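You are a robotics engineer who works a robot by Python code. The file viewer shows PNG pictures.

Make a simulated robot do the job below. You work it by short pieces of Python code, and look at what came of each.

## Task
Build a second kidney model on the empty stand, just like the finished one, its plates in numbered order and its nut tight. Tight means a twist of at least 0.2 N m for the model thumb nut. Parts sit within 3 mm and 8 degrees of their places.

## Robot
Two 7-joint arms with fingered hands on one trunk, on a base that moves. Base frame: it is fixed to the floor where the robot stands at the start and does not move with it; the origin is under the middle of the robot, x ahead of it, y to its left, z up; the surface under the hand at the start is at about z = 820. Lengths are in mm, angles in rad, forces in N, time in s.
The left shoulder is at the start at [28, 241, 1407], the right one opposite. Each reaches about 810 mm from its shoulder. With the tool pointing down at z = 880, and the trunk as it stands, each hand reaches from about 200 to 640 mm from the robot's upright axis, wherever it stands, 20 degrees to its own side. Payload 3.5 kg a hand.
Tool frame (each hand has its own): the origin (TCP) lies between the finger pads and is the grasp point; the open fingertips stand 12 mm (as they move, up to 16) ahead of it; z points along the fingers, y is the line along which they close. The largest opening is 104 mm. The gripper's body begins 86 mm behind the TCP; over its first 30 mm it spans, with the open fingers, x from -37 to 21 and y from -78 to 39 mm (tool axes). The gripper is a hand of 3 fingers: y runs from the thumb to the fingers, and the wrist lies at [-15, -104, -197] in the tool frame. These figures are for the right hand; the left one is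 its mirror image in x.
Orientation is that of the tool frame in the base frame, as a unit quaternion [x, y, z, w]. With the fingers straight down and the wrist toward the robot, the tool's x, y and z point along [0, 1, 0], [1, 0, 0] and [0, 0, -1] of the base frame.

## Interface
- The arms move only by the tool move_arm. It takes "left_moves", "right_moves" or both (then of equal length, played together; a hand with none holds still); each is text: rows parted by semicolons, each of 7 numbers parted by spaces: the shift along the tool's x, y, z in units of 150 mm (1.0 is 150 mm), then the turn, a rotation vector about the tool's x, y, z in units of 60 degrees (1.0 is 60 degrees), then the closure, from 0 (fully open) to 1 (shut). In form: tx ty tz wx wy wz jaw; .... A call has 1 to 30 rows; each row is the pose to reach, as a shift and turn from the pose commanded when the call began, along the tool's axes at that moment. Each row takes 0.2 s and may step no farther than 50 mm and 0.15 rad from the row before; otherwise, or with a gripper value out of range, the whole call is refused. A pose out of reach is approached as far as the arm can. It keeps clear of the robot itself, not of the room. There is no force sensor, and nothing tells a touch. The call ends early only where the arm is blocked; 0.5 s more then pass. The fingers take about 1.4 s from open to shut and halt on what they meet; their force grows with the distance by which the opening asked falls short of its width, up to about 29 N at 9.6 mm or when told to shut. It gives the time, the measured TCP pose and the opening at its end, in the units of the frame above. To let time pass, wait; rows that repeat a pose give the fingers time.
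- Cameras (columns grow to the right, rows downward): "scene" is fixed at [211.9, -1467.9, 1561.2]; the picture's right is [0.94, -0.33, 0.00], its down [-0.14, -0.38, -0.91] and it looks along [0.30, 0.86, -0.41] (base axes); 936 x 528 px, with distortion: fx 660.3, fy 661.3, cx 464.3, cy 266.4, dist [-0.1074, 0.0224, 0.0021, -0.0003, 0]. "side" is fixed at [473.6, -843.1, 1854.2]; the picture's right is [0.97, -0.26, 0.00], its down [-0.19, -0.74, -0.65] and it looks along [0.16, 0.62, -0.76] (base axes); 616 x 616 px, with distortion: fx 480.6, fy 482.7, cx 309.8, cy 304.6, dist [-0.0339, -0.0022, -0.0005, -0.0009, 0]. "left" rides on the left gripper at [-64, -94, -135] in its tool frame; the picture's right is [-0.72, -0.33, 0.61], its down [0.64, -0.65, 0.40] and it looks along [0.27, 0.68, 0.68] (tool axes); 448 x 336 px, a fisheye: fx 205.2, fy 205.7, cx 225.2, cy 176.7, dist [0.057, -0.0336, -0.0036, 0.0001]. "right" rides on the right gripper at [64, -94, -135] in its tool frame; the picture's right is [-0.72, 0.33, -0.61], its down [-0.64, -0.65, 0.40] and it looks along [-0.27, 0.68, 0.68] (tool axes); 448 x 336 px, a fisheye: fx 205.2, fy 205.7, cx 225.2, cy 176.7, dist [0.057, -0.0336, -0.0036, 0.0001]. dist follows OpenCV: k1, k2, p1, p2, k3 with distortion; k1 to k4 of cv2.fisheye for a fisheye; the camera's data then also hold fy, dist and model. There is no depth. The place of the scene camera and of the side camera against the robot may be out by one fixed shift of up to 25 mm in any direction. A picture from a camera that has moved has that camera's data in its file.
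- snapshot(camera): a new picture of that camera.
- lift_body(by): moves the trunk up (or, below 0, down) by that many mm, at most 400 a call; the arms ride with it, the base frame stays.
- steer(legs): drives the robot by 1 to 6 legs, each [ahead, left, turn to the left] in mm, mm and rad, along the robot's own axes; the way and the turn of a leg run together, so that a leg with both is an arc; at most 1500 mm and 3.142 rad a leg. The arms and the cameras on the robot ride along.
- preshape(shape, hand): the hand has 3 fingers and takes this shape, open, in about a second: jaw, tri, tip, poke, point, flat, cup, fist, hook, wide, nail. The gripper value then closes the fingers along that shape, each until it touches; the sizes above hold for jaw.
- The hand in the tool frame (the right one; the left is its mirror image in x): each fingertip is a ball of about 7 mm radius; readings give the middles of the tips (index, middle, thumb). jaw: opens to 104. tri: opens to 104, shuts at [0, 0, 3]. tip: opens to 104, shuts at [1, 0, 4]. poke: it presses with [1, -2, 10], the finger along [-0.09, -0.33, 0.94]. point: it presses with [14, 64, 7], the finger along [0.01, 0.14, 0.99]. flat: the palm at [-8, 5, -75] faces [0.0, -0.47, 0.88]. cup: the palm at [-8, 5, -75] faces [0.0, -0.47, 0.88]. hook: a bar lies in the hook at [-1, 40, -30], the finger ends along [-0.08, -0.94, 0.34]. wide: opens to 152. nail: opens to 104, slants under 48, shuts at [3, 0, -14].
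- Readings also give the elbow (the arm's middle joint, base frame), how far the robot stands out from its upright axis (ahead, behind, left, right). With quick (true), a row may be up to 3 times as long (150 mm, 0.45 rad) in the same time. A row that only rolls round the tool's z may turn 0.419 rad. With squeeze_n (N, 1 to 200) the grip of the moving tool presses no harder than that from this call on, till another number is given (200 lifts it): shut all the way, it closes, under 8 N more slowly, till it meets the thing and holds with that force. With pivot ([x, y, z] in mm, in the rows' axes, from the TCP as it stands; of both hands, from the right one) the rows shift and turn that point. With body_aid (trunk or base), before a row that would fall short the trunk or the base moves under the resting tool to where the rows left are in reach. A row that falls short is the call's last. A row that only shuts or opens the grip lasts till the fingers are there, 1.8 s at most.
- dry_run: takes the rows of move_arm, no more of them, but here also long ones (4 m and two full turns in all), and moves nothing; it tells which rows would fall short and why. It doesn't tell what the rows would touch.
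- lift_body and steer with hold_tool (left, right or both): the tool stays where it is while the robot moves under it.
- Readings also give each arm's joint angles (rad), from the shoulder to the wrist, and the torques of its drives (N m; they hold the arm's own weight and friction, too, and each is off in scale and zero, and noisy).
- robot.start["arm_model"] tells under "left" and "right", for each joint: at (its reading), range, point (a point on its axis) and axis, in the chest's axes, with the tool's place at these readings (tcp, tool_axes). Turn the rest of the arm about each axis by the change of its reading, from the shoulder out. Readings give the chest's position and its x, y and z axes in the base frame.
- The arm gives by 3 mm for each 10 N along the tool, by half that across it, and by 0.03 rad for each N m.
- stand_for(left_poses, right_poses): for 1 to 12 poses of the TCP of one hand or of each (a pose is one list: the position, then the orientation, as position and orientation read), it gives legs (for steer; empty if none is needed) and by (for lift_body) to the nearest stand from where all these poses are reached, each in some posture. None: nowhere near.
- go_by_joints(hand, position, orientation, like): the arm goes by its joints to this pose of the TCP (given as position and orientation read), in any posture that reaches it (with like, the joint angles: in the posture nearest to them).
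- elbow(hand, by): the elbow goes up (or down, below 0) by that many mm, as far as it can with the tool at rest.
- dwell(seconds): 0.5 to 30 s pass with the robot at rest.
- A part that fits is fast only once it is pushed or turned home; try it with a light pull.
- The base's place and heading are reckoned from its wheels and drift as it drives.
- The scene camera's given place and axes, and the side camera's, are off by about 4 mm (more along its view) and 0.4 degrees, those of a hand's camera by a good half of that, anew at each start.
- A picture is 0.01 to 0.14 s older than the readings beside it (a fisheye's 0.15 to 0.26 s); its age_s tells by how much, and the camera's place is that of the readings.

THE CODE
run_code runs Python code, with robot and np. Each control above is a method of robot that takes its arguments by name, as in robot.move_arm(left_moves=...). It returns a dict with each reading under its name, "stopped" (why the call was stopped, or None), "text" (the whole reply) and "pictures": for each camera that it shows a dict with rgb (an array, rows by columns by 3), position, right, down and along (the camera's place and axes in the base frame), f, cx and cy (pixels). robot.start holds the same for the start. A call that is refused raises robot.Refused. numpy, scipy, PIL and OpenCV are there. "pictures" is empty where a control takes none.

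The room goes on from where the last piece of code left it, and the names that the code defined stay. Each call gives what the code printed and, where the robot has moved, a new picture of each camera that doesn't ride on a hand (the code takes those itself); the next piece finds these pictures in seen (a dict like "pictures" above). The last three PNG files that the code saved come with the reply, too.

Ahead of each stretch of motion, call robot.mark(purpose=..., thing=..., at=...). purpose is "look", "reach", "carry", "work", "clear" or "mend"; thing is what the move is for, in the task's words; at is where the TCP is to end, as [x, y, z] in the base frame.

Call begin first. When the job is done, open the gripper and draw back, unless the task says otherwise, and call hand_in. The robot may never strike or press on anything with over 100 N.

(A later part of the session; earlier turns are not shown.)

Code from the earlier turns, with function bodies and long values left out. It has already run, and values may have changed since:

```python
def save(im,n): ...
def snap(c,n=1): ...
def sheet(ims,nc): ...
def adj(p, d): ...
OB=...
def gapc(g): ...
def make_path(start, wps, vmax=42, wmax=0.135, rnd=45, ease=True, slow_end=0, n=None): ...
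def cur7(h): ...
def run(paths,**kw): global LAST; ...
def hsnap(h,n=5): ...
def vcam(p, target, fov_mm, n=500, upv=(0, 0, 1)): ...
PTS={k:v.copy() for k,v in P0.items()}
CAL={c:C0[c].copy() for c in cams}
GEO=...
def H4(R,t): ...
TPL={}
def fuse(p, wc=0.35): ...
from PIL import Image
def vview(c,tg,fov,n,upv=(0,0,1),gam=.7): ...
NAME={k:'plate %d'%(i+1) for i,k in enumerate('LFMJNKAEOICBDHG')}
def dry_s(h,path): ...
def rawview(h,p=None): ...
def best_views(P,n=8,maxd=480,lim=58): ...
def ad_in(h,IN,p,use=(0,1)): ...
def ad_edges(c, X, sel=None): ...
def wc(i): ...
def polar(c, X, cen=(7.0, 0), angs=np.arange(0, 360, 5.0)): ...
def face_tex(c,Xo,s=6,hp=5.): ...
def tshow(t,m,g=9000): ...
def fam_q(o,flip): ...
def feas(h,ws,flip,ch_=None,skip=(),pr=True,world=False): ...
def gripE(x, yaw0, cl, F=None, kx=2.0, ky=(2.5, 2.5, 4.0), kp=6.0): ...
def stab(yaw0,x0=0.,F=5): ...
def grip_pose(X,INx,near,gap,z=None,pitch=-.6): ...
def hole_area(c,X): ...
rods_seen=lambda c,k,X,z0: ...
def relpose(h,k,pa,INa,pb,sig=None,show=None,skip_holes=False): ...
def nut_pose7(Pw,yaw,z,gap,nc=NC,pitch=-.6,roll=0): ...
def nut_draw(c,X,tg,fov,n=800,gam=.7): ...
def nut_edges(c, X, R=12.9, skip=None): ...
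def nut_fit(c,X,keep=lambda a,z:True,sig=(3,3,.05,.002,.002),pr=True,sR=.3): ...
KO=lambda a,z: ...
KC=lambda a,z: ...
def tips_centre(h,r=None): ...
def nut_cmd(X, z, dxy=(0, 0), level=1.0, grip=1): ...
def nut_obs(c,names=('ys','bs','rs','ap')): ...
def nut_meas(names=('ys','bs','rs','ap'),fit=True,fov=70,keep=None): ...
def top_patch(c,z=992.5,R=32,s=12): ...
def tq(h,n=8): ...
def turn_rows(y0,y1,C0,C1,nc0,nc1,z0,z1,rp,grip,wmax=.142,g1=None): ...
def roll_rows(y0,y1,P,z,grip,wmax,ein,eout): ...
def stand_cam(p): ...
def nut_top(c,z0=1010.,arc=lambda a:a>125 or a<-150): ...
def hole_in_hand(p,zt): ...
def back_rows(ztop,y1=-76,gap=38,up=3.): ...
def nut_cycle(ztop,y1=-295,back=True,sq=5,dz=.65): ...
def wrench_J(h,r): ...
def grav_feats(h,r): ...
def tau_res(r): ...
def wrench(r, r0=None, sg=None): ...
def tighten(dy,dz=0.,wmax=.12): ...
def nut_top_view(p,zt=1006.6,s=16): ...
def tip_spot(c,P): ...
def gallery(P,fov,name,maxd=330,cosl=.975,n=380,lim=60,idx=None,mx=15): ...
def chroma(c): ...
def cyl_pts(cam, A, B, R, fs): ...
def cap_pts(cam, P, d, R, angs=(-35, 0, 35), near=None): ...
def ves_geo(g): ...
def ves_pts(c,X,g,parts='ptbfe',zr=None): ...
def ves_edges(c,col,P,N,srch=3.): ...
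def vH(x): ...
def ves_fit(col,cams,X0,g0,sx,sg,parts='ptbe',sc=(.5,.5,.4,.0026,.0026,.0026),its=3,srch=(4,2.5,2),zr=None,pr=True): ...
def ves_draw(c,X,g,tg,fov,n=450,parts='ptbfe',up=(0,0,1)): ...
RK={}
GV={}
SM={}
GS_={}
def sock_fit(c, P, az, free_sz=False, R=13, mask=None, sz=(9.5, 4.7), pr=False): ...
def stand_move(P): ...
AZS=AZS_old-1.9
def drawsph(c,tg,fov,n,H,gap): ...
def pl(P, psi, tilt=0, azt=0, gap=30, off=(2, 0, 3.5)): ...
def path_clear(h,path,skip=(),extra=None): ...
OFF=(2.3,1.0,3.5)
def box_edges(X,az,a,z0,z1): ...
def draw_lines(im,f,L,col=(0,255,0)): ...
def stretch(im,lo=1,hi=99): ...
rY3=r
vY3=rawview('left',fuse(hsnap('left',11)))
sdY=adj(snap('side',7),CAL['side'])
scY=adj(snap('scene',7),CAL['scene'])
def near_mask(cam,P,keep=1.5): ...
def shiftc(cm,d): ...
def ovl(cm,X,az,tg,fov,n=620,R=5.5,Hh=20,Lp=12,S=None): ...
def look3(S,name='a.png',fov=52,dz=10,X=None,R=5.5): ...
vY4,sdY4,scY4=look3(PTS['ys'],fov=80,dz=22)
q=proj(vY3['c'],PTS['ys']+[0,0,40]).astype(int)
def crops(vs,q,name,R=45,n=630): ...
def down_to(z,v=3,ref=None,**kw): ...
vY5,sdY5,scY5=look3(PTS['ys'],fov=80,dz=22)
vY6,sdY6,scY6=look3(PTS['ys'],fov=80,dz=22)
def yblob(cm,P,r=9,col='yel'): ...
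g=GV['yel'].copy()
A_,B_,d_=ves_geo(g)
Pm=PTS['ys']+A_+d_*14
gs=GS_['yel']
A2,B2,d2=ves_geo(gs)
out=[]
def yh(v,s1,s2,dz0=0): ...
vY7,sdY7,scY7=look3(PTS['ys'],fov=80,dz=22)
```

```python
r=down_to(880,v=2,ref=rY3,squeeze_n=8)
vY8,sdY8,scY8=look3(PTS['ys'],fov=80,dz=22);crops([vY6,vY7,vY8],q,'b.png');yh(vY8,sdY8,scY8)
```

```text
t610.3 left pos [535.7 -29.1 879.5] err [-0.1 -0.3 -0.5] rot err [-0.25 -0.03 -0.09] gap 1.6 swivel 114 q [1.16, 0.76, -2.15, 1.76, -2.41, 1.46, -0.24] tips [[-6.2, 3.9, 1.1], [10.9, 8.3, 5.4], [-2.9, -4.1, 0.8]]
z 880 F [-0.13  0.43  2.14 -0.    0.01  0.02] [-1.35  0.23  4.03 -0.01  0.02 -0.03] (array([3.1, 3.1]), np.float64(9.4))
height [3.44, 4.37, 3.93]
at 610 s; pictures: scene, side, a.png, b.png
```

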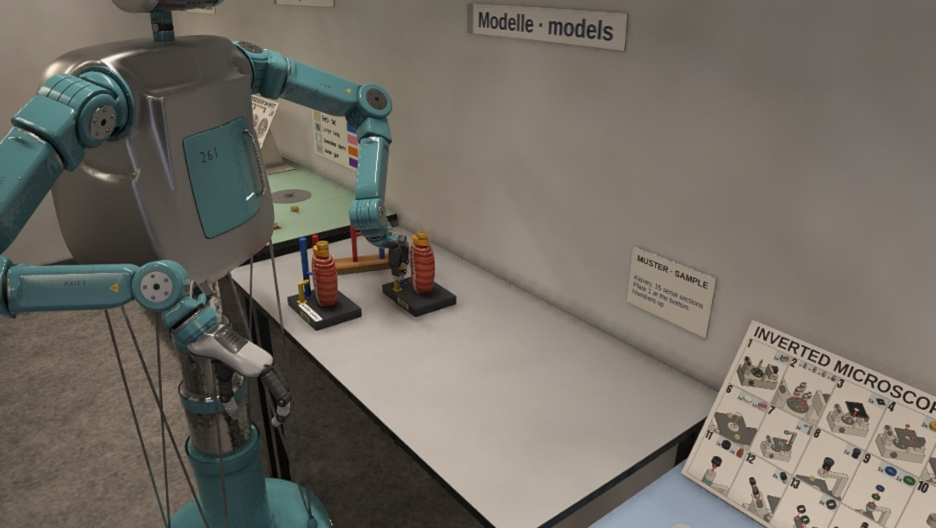

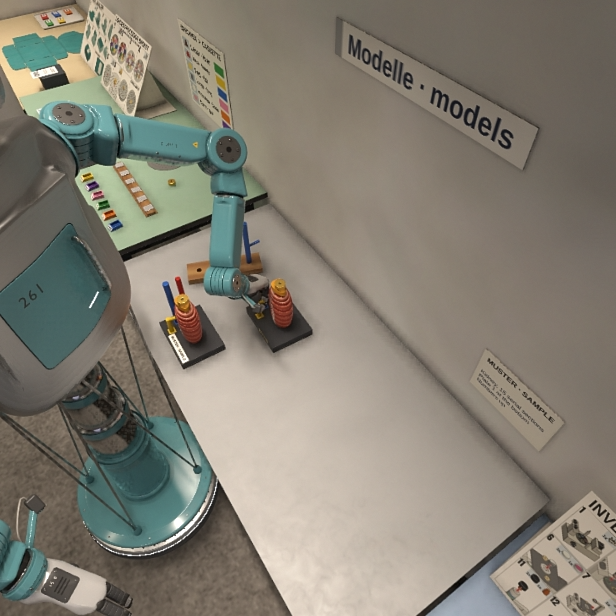

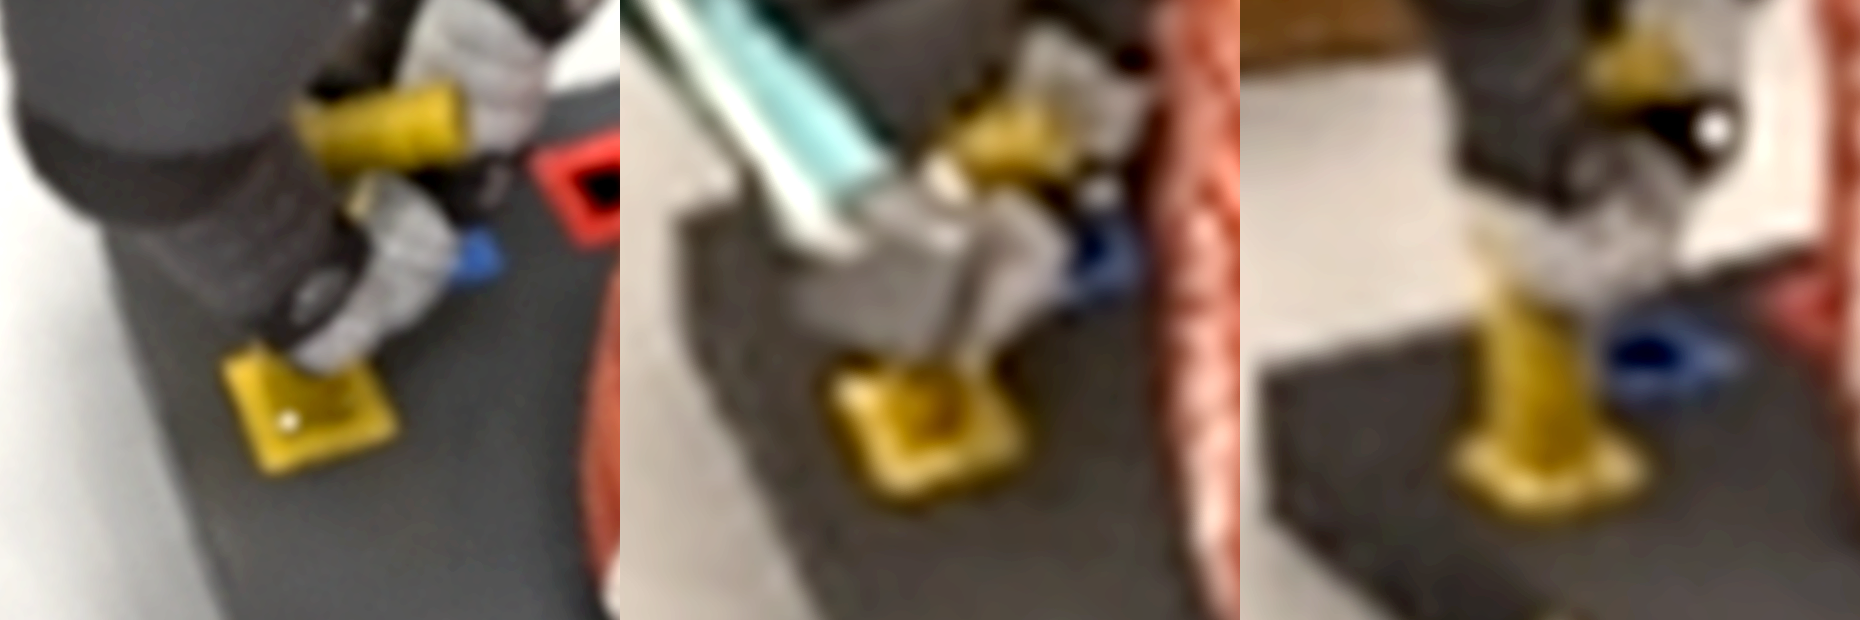

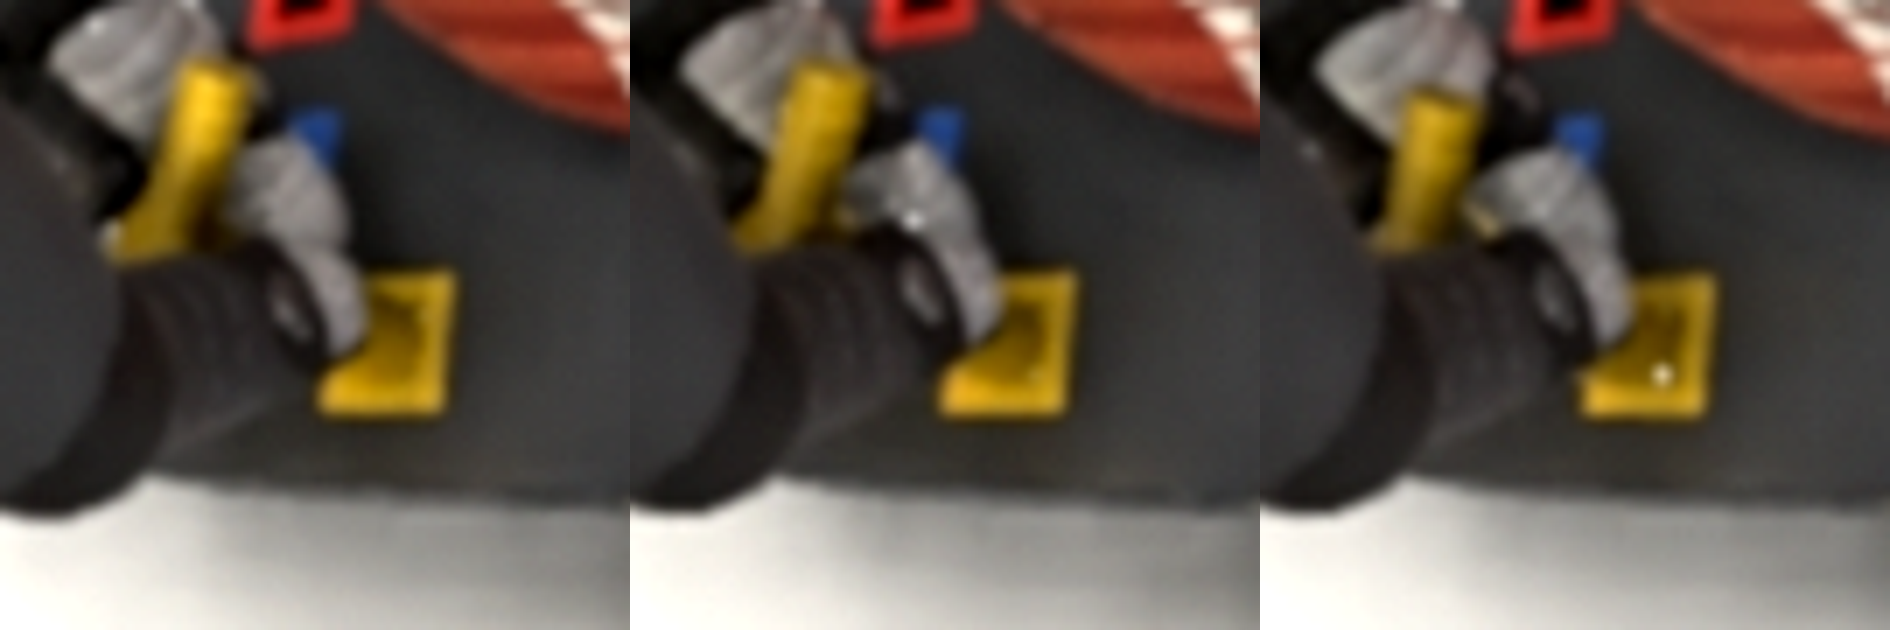

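```python
robot.mark(purpose='mend',thing='yellow vessel',at=[*cur7('left')[:2],878.])
w=cur7('left');t_=w.copy();t_[2]=878;t_[6]=gapc(17)
r=run({'left':np.array([np.r_[w[:2],879,w[3:6],gapc(8)],t_,t_])});print(wrench(r))
vY9,sdY9,scY9=look3(PTS['ys'],fov=80,dz=22);crops([vY4,vY8,vY9],q,'b.png');yh(vY9,sdY9,scY9)
```

```text
t611.5 left pos [536.2 -29.9 877.4] err [ 0.4 -1.1 -0.6] rot err [-0.29 -0.14 -0.09] gap 17.0 swivel 114 q [1.16, 0.76, -2.15, 1.75, -2.41, 1.45, -0.24] tips [[-5.6, 14.7, 4.4], [12.3, 16.1, 4.8], [1.5, -16.5, 2.8]]
[ 1.28  0.19 -2.12  0.01  0.01  0.03]
height [-0.41, -1.01, -1.12]
at 612 s; pictures: scene, side, a.png, b.png
```

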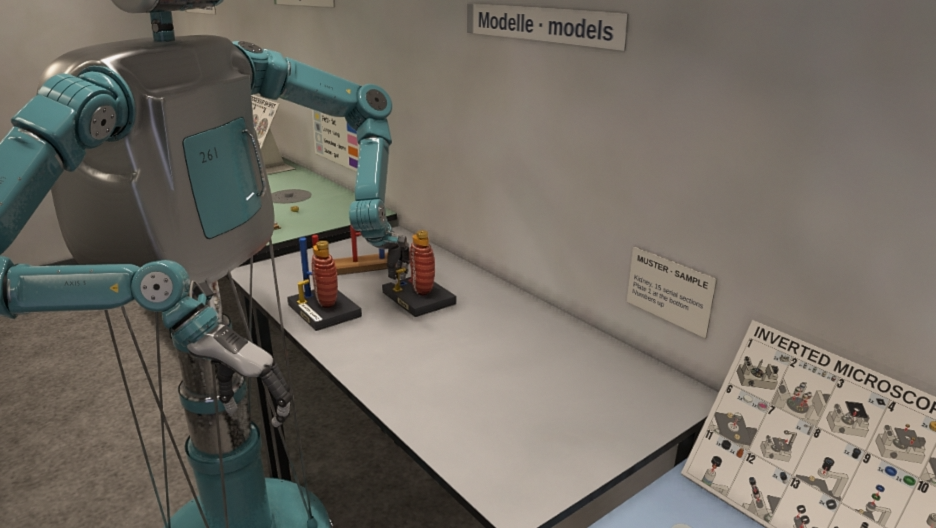

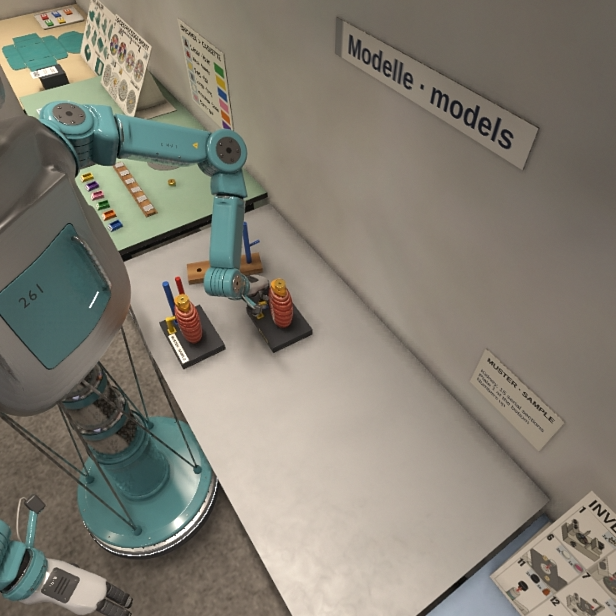

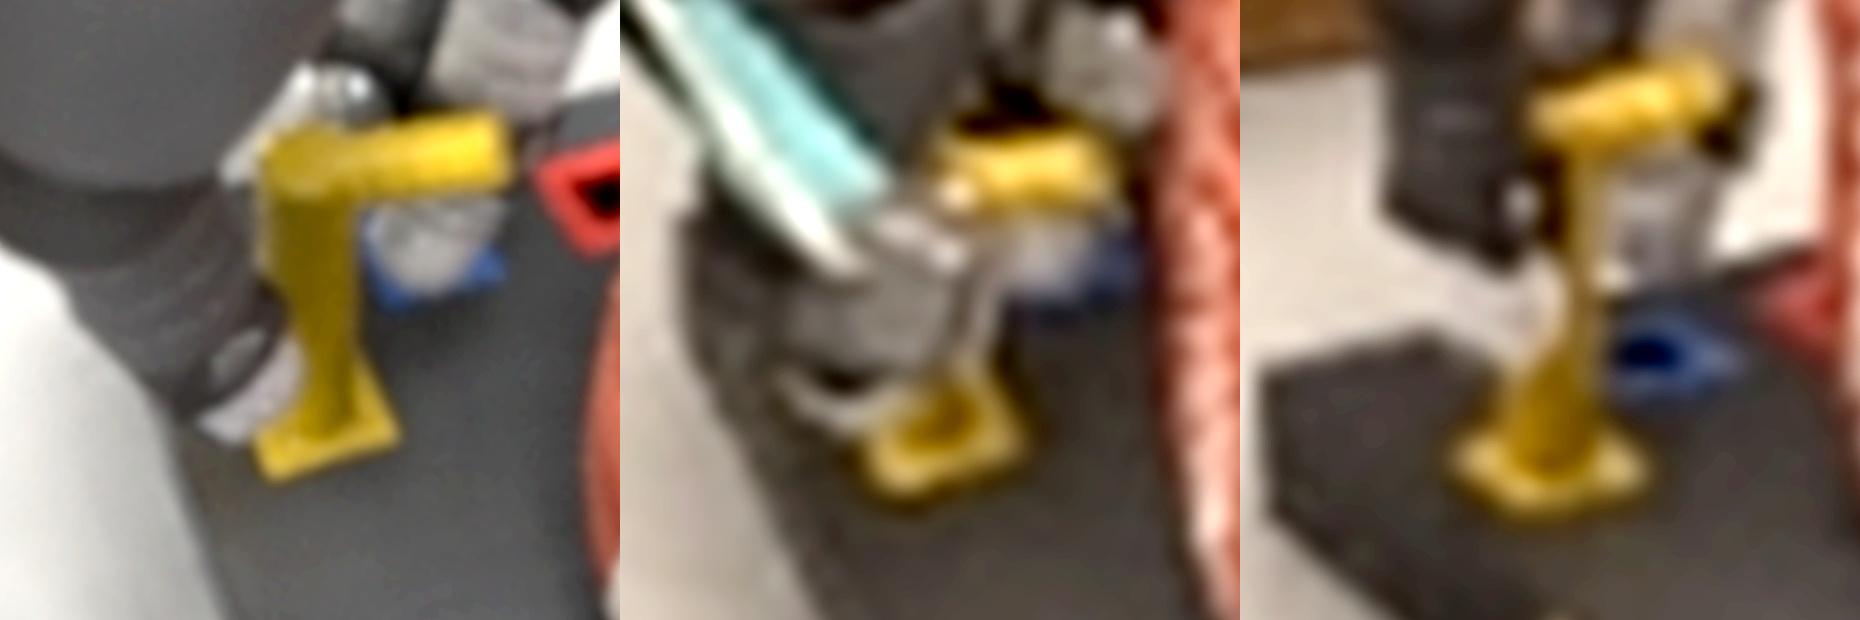

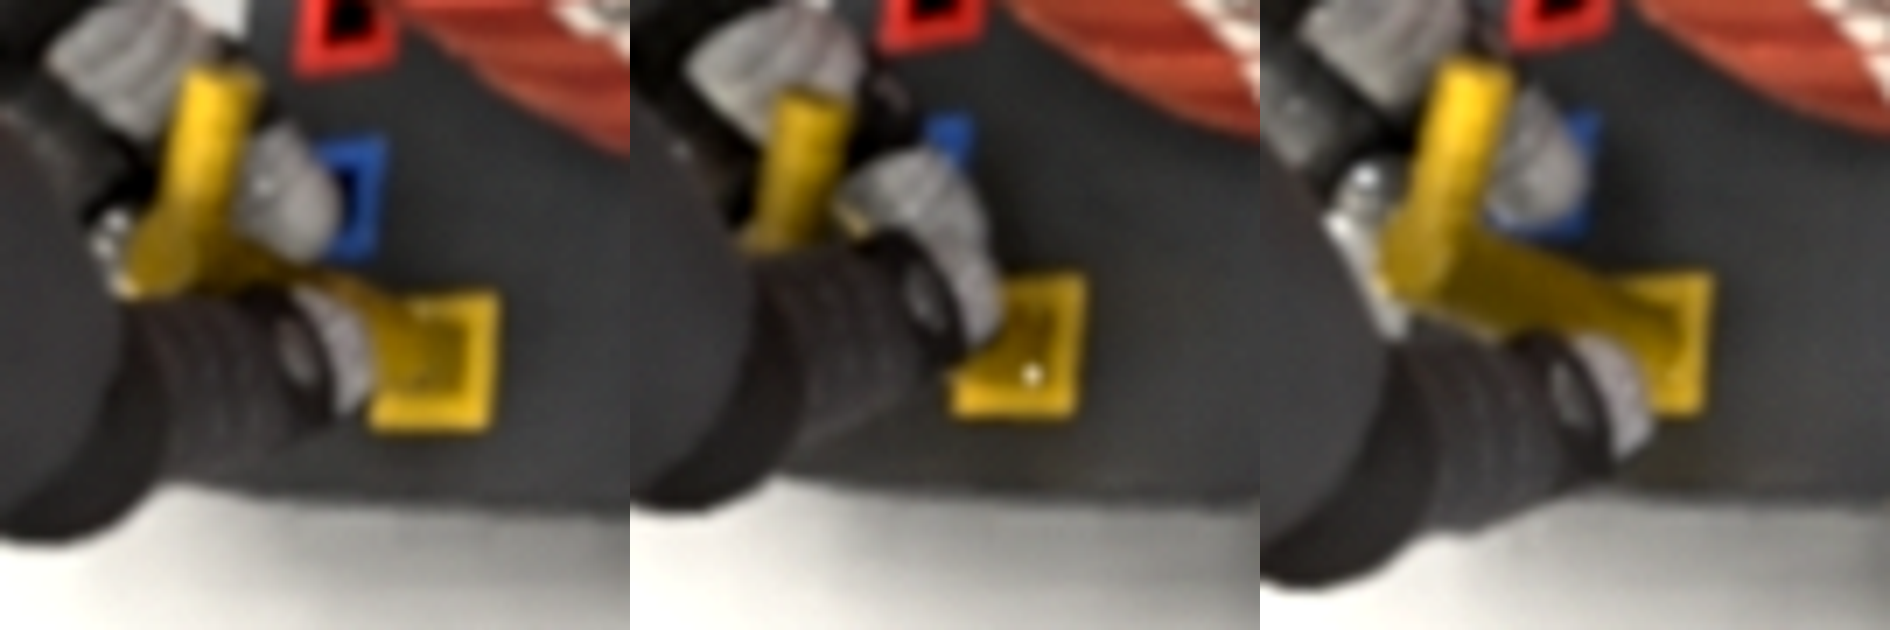

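```python
c=vY9['c'];x=sock_fit(c,PTS['ys'],106,False,mask=lambda G:((G-PTS['ys'][:2])@np.array([-.276,.961])<-6.5)&((G-PTS['ys'][:2])@np.array([.961,.276])>-8)|((G-PTS['ys'][:2])@np.array([.961,.276])>7.5),sz=(9.65,4.8),pr=True);chY=shiftc(c,x[:2]-PTS['ys'][:2])
g=GS_['yel'].copy();g[3]=-13
XY_,gY_,cc=ves_fit('yel',[chY],H4(np.eye(3),PTS['ys']),g,[.01,.01,.01,.02,.001],[.3,3,3,5,.5,2,.3],parts='tbe',sc=(.01,.01,.01,.0001,.0001,.0001))
P=SM['yel'][:3,3]+[0,0,25];bv=best_views(P,maxd=330,lim=58);print([(int(b[0]),b[1],int(np.degrees(np.arctan2(*(P-b[3]['position'])[1::-1])))) for b in bv[:24]])
gallery(P,75,'a.png',maxd=330,mx=10)
save(sheet([stretch(vview(chY,PTS['ys']+[0,0,25],75,700)),ves_draw(chY,XY_,gY_,PTS['ys']+[0,0,25],75,700)],2),'b.png')
```

```text
[542.49 -35.11 110.69   0.95   9.65   4.8 ] rms 6.4
yel foot [543.04 -35.32 844.54] lean [ 0.01 -0.57] R,H,hb,az,sl,L,rb [  5.64  49.87  48.05 -15.2   21.3   23.52   4.2 ] 
   sd [0.01 0.01 0.01] [1.01 0.06] [0.29 0.88 1.02 1.86 0.5  0.42 0.09] n [14] mad 0.17
[(151, 4, 73), (163, 3, 74), (165, 272, -128), (165, 271, -128), (168, 273, -130), (169, 274, -130), (181, 275, -131), (185, 270, -129), (259, 86, -71), (264, 2, 80), (267, 79, -71), (267, 81, -71), (267, 85, -71), (293, 87, -70), (318, 259, -91), (318, 258, -91), (324, 261, -91), (324, 260, -91)]
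at 612 s; pictures: a.png, b.png
```

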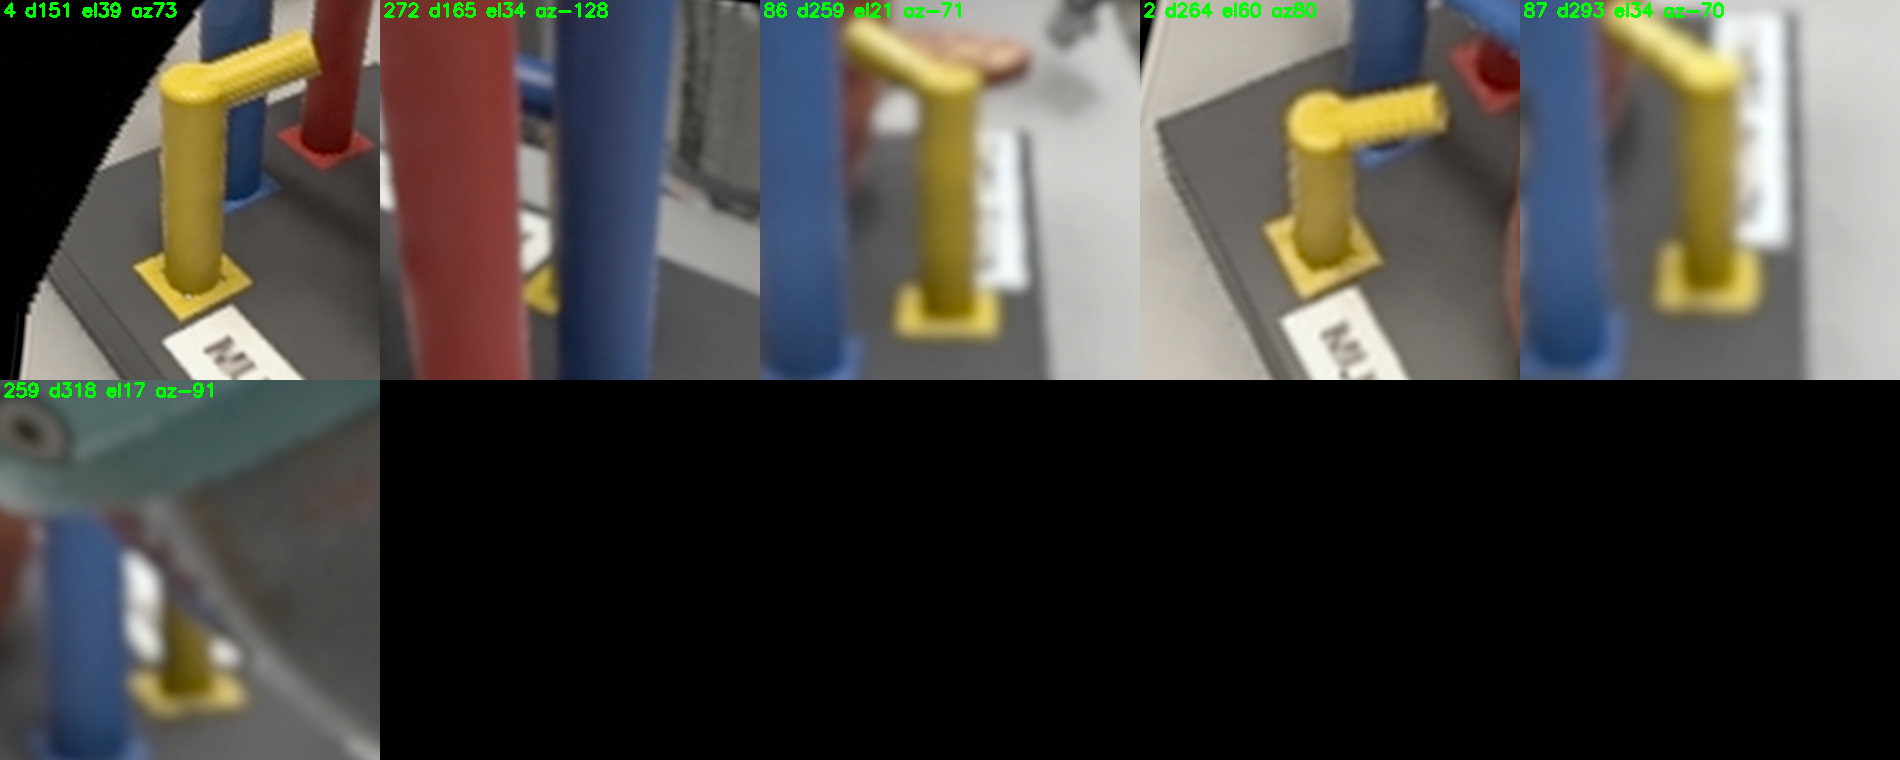

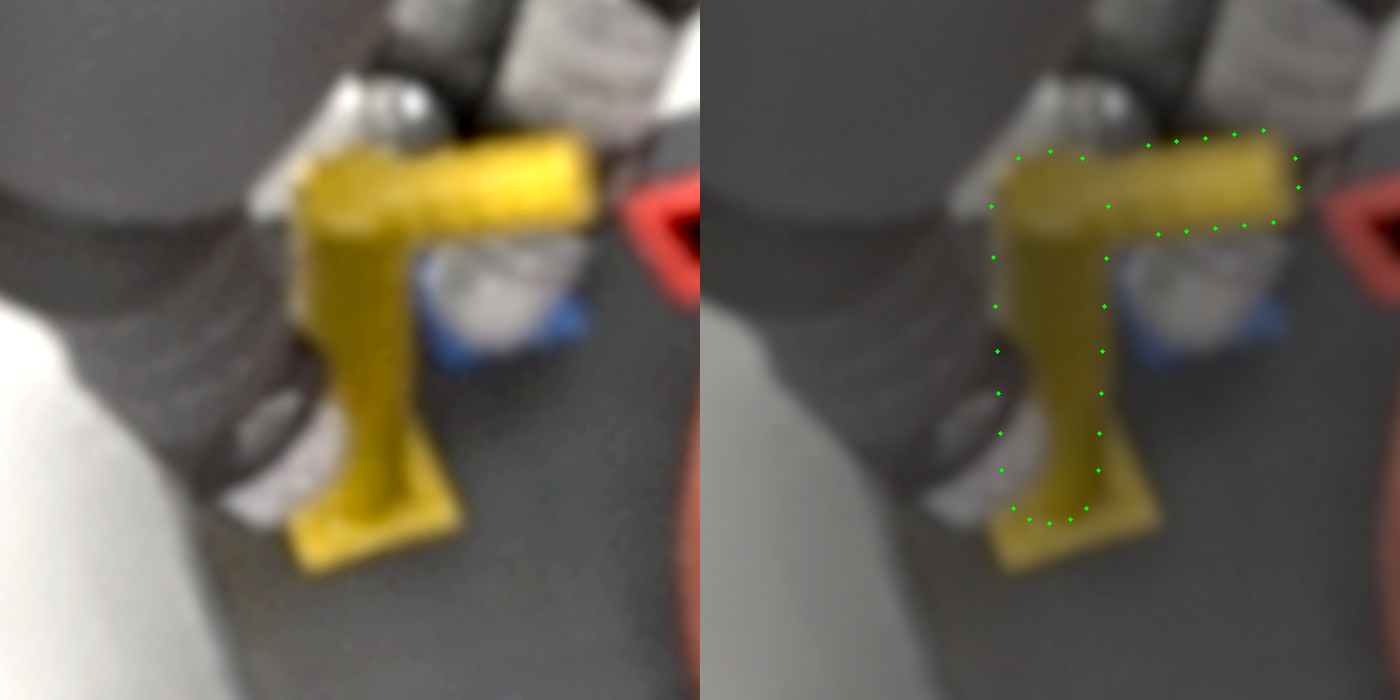

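```python
print(GEO['A'],{k:(np.shape(v) if hasattr(v,'shape') else v) for k,v in TPL['A'].items()})
print(NAME)
gallery(SM['blue'][:3,3]+[22,-28,80],130,'a.png',maxd=420,mx=15,cosl=.96)
uS=np.array([np.cos(np.radians(AZS)),np.sin(np.radians(AZS)),0]);vS=np.array([-uS[1],uS[0],0])
OB['yel']=(PTS['ys'],PTS['ys']+[0,0,46],6);g=GS_['yel'].copy();g[3]=-14;OB['yel2']=(PTS['ys']+ves_geo(g)[0],PTS['ys']+ves_geo(g)[1],4)
print('pick blue');feas('left',[pl(RK['blue'][:3,3]+[0,0,128],p,off=OFF) for p in(-238,-200,-182,-173,-160)],1,skip=('blue',))
print('place blue');feas('left',[pl(PTS['bs']+[0,0,130],p,off=OFF) for p in(-310,-270,-254,-245,-232)],1)
print('pick red');feas('left',[pl(RK['red'][:3,3]+[0,0,128],p,off=OFF) for p in(-200,-182,-173,-160)],1,skip=('red','blue'))
print('place red');feas('left',[pl(PTS['rs']+[0,0,130],p,off=OFF) for p in(-270,-254,-245,-232)],1);
```

```text
(72.0777595131652, 50.85548585301528, 1.7103498342821326, 8.064953542881149) {'U': (120, 180), 'V': (120, 180), 'im': (120, 180, 3), 'm': (120, 180), 'fill': (120, 180, 3)}
{'L': 'plate 1', 'F': 'plate 2', 'M': 'plate 3', 'J': 'plate 4', 'N': 'plate 5', 'K': 'plate 6', 'A': 'plate 7', 'E': 'plate 9', 'O': 'plate 8', 'I': 'plate 10', 'C': 'plate 11', 'B': 'plate 12', 'D': 'plate 13', 'H': 'plate 14', 'G': 'plate 15', 'ad': 'adrenal gland', 'nut': 'thumb nut'}
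pick blue
[ 544.  188.  974. -238.] sw (np.int64(-40), np.int64(120)) best 110 mar 0.39 arm 162 torso 304 [ 0.7  1.4 -1.3  1.7 -1.9  1.6 -0. ] hand 40 red
[ 543.  189.  974. -200.] sw (np.int64(80), np.int64(130)) best 110 mar 0.41 arm 112 torso 302 [ 0.7  1.4 -1.2  1.4 -1.5  1.6  0.3] hand 22 red
[ 542.  190.  974. -182.] sw (np.int64(80), np.int64(130)) best 110 mar 0.43 arm 97 torso 303 [ 0.5  1.4 -1.1  1.4 -1.3  1.6  0.4] hand 23 red
[ 542.  190.  974. -173.] sw (np.int64(80), np.int64(130)) best 110 mar 0.46 arm 92 torso 303 [ 0.4  1.4 -1.   1.3 -1.3  1.6  0.5] hand 22 red
[ 541.  190.  974. -160.] sw (np.int64(70), np.int64(130)) best 100 mar 0.40 arm 92 torso 300 [-0.   1.3 -0.4  1.3 -1.3  1.6  0.6] hand 23 red
place blue
[ 555.   -0.  978. -310.] sw (np.int64(0), np.int64(120)) best 110 mar 0.40 arm 183 torso 166 [ 1.4  1.  -2.1  2.1 -2.4  1.6 -0.4] hand 34 stack2
[ 556.    1.  978. -270.] sw (np.int64(90), np.int64(130)) best 110 mar 0.37 arm 160 torso 230 [ 1.4  0.9 -2.   1.8 -1.9  1.6  0. ] hand 20 adren
[ 556.    2.  978. -254.] sw (np.int64(90), np.int64(130)) best 110 mar 0.38 arm 155 torso 255 [ 1.4  0.9 -2.   1.7 -1.7  1.6  0.1] hand 17 adren
[ 557.    2.  978. -245.] sw (np.int64(90), np.int64(130)) best 110 mar 0.39 arm 154 torso 260 [ 1.4  0.9 -2.   1.6 -1.6  1.6  0.2] hand 17 adren
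[ 556.    3.  978. -232.] sw (np.int64(80), np.int64(130)) best 110 mar 0.41 arm 154 torso 260 [ 1.4  0.9 -2.   1.5 -1.5  1.6  0.3] hand 19 adren
pick red
[ 467.  191.  974. -200.] sw (np.int64(80), np.int64(120)) best 110 mar 0.45 arm 175 torso 309 [-0.5  1.4 -0.1  1.8 -1.6  1.6  0.4] hand 36 red2
[ 467.  192.  974. -182.] sw (np.int64(80), np.int64(120)) best 110 mar 0.44 arm 161 torso 309 [-0.7  1.4  0.1  1.7 -1.4  1.5  0.5] hand 37 red2
[ 466.  192.  974. -173.] sw (np.int64(80), np.int64(120)) best 100 mar 0.40 arm 160 torso 300 [-0.7  1.3  0.2  1.7 -1.5  1.6  0.6] hand 38 red2
[ 466.  192.  974. -160.] sw (np.int64(70), np.int64(110)) best 100 mar 0.36 arm 158 torso 298 [-0.8  1.2  0.3  1.6 -1.4  1.5  0.8] hand 40 red2
place red
[ 587.   10.  978. -270.] sw (np.int64(90), np.int64(130)) best 110 mar 0.38 arm 156 torso 256 [ 1.4  0.9 -2.   1.7 -1.9  1.6 -0.1] hand 18 adren
[ 587.   11.  978. -254.] sw (np.int64(-40), np.int64(130)) best 110 mar 0.37 arm 153 torso 260 [ 1.4  0.9 -2.   1.6 -1.7  1.6  0. ] hand 21 adren
[ 587.   11.  978. -245.] sw (np.int64(-40), np.int64(130)) best 110 mar 0.37 arm 154 torso 259 [ 1.4  0.9 -2.   1.5 -1.6  1.6  0.1] hand 24 stack2
[ 587.   12.  978. -232.] sw (np.int64(80), np.int64(130)) best 110 mar 0.38 arm 156 torso 258 [ 1.3  0.9 -1.9  1.4 -1.5  1.6  0.2] hand 28 stack2
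at 612 s; pictures: a.png
```

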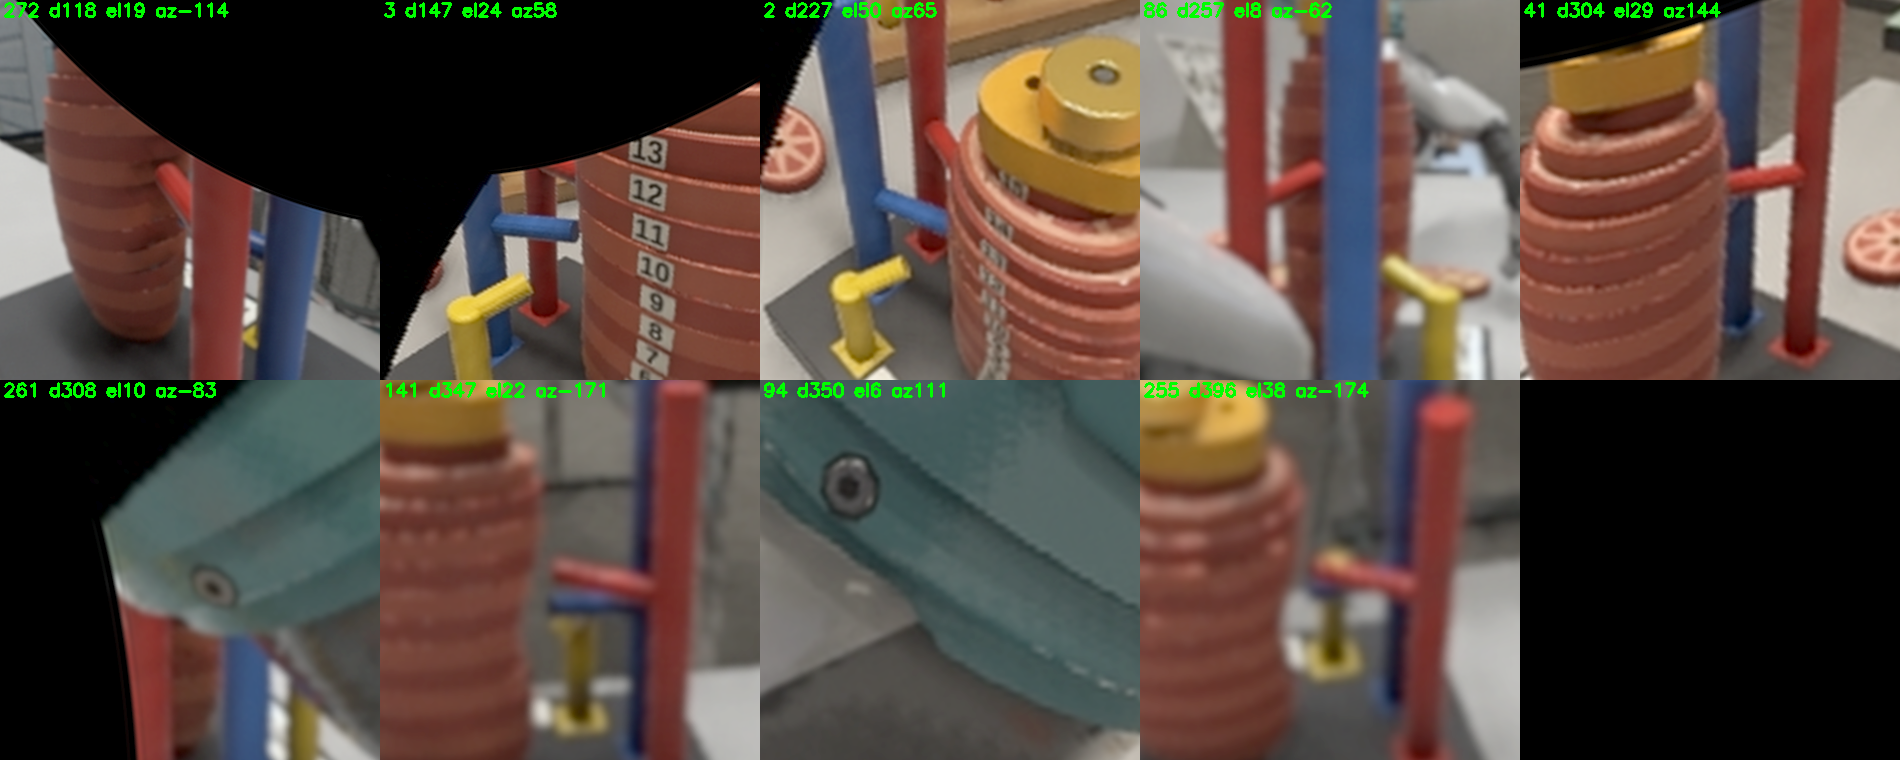

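```python
OFF=(2.3,1.0,3.5)
gb=pl(RK['blue'][:3,3]+[0,0,129],-173,gap=40,off=OFF);preb=gb.copy();preb[2]=1012
w=cur7('left')
wps=[np.r_[w[:2],884,w[3:6],gapc(30)],np.r_[w[:2],935,w[3:6],gapc(36)],np.r_[530,15,1000,-285,0,0,gapc(40)],np.r_[540,130,1032,-208,0,0,gapc(40)],preb+[0,0,16,0,0,0,0],preb]
path=make_path(w,wps,vmax=40,wmax=.14,rnd=40,slow_end=4)
print(gb,len(path));print(path_clear('left',path));print(dry_s('left',path));feas('left',path[::3],1);
print(np.round(path,1)[:8])
```

```text
[ 541.983  189.911  975.5   -172.53     0.       0.       0.615] 22
4yel2 14yel2 35stack 43stack 53stack 60adren 66adren 73adren 82adren 78blue 69blue 62blue 56blue 51blue 46blue 42blue 37blue 34blue 32blue 30blue 22blue 19blue
every row is in reach
[ 536.  -29.  893. -309.] sw (np.int64(0), np.int64(130)) best 110 mar 0.43 arm 110 torso 148 [ 1.1  0.8 -2.1  1.8 -2.4  1.5 -0.3] hand 4 yel2
[ 532.   -2.  975. -294.] sw (np.int64(0), np.int64(120)) best 110 mar 0.36 arm 178 torso 163 [ 1.4  1.  -2.1  2.  -2.2  1.6 -0.1] hand 43 stack2
[ 532.   36. 1006. -271.] sw (np.int64(90), np.int64(120)) best 110 mar 0.33 arm 181 torso 203 [ 1.5  1.1 -2.1  2.  -1.9  1.7  0. ] hand 66 adren
[ 535.   71. 1015. -248.] sw (np.int64(90), np.int64(120)) best 110 mar 0.34 arm 184 torso 252 [ 1.5  1.2 -2.1  1.9 -1.7  1.7  0.2] hand 78 blue
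[ 538.  105. 1025. -225.] sw (np.int64(90), np.int64(120)) best 110 mar 0.35 arm 164 torso 296 [ 1.5  1.3 -2.   1.8 -1.5  1.7  0.3] hand 56 blue
[ 540.  141. 1031. -201.] sw (np.int64(90), np.int64(120)) best 110 mar 0.36 arm 126 torso 304 [ 1.4  1.4 -1.9  1.6 -1.4  1.6  0.4] hand 42 blue
[ 542.  179. 1029. -179.] sw (np.int64(90), np.int64(110)) best 110 mar 0.39 arm 99 torso 310 [ 0.9  1.5 -1.4  1.5 -1.2  1.6  0.5] hand 32 blue
[ 542.  190. 1012. -173.] sw (np.int64(80), np.int64(120)) best 110 mar 0.42 arm 93 torso 309 [ 0.4  1.5 -0.9  1.4 -1.2  1.6  0.5] hand 19 blue
[[ 535.8  -28.8  893.5 -309.4    0.     0.     0.7]
 [ 535.7  -27.8  922.5 -308.9    0.     0.     0.7]
 [ 534.1  -15.7  954.3 -302.1    0.     0.     0.6]
 [ 532.2   -1.8  975.1 -294.4    0.     0.     0.6]
 [ 530.9   11.7  992.8 -286.6    0.     0.     0.6]
 [ 530.8   24.2 1002.3 -278.8    0.     0.     0.6]
 [ 531.8   35.8 1005.8 -271.1    0.     0.     0.6]
 [ 532.8   47.4 1009.  -263.3    0.     0.     0.6]]
at 612 s; pictures: scene, side
```

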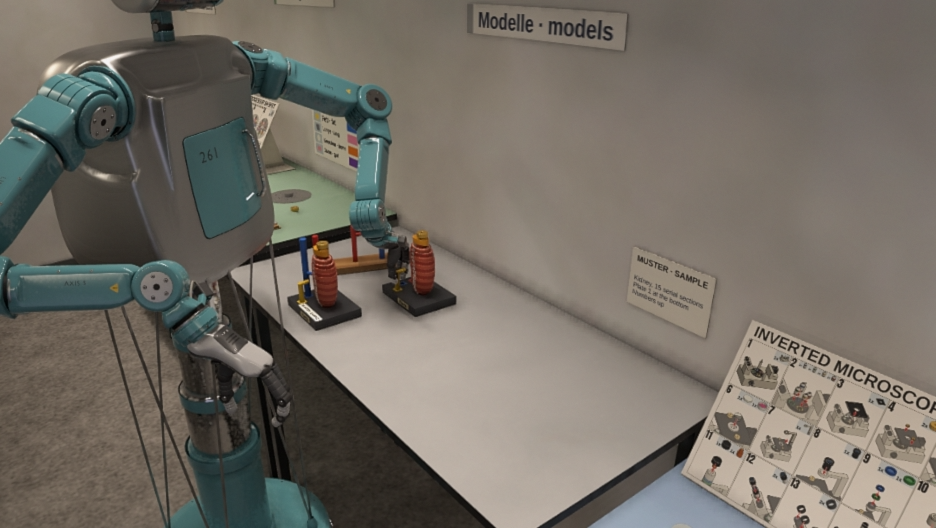

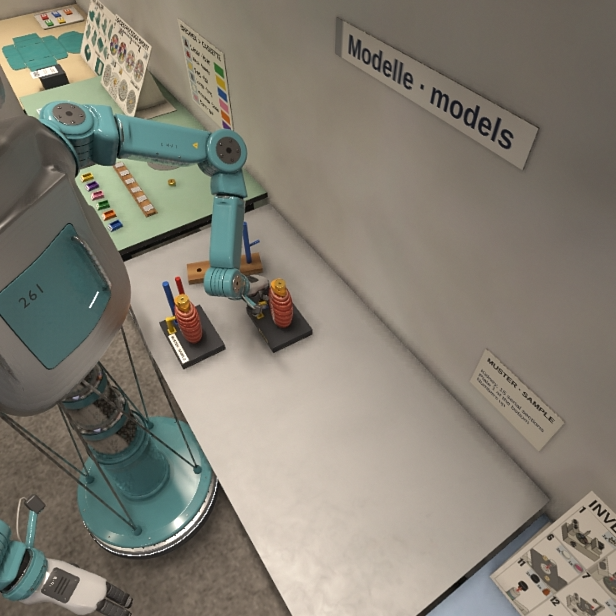

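```python
robot.mark(purpose='clear',thing='yellow vessel',at=[w[0],w[1],925.])
p1=np.array([np.r_[w[:2],879,w[3:6],gapc(32)],np.r_[w[:2],884,w[3:6],gapc(36)],np.r_[w[:2],900,w[3:6],gapc(38)],np.r_[w[:2],925,w[3:6],gapc(40)]])
r=run({'left':p1})
robot.mark(purpose='reach',thing='blue vessel',at=gb[:3].tolist())
path=make_path(cur7('left'),[np.r_[530,12,1000,-288,0,0,gapc(40)],np.r_[540,130,1032,-208,0,0,gapc(40)],preb+[0,0,16,0,0,0,0],preb],vmax=40,wmax=.14,rnd=40,slow_end=4)
print(path_clear('left',path))
r=run({'left':path},squeeze_n=8)
vB0=rawview('left',fuse(hsnap('left',7)));c=vB0['c'];sdB=adj(snap('side',5),CAL['side']);scB=adj(snap('scene',5),CAL['scene'])
save(np.array(Image.fromarray(vB0['p']['rgb']).resize((1344,1008),Image.LANCZOS)),'b.png')
tg=RK['blue'][:3,3]+[0,0,90]
save(sheet([vview(c,tg,140,800),ves_draw(c,RK['blue'],GV['blue'],tg,140,800)],2),'a.png')
save(sheet([vview(cm,P+[0,0,28],90,520) for cm in(scB,sdB) for P in(SM['yel'][:3,3],PTS['ys'])],4)[:, :2000],'c.png')
```

```text
t613.2 left pos [535.6 -27.9 923.5] err [-0.2  0.9 -1.5] rot err [-0.29 -0.14 -0.09] gap 39.1 swivel 112 q [1.25, 0.85, -2.14, 1.92, -2.38, 1.55, -0.26] tips [[-5.6, 26.9, 3.9], [10.5, 27.1, 4.6], [0.5, -28.1, 3.2]]
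29yel2 37stack 47stack 56adren 62adren 68adren 75adren 83blue 76blue 68blue 61blue 55blue 50blue 46blue 41blue 37blue 34blue 32blue 30blue 22blue 19blue
t617.9 left pos [ 542.5  189.8 1012.2] err [ 0.5 -0.1  0.2] rot err [ 0.25 -0.06 -0.18] gap 39.6 swivel 116 q [1.25, 1.5, -1.82, 1.42, -1.15, 1.53, 0.5] tips [[-5.6, 26.9, 3.9], [10.5, 27.1, 4.6], [0.5, -28.1, 3.2]]
at 618 s; pictures: scene, side, b.png, a.png, c.png
```

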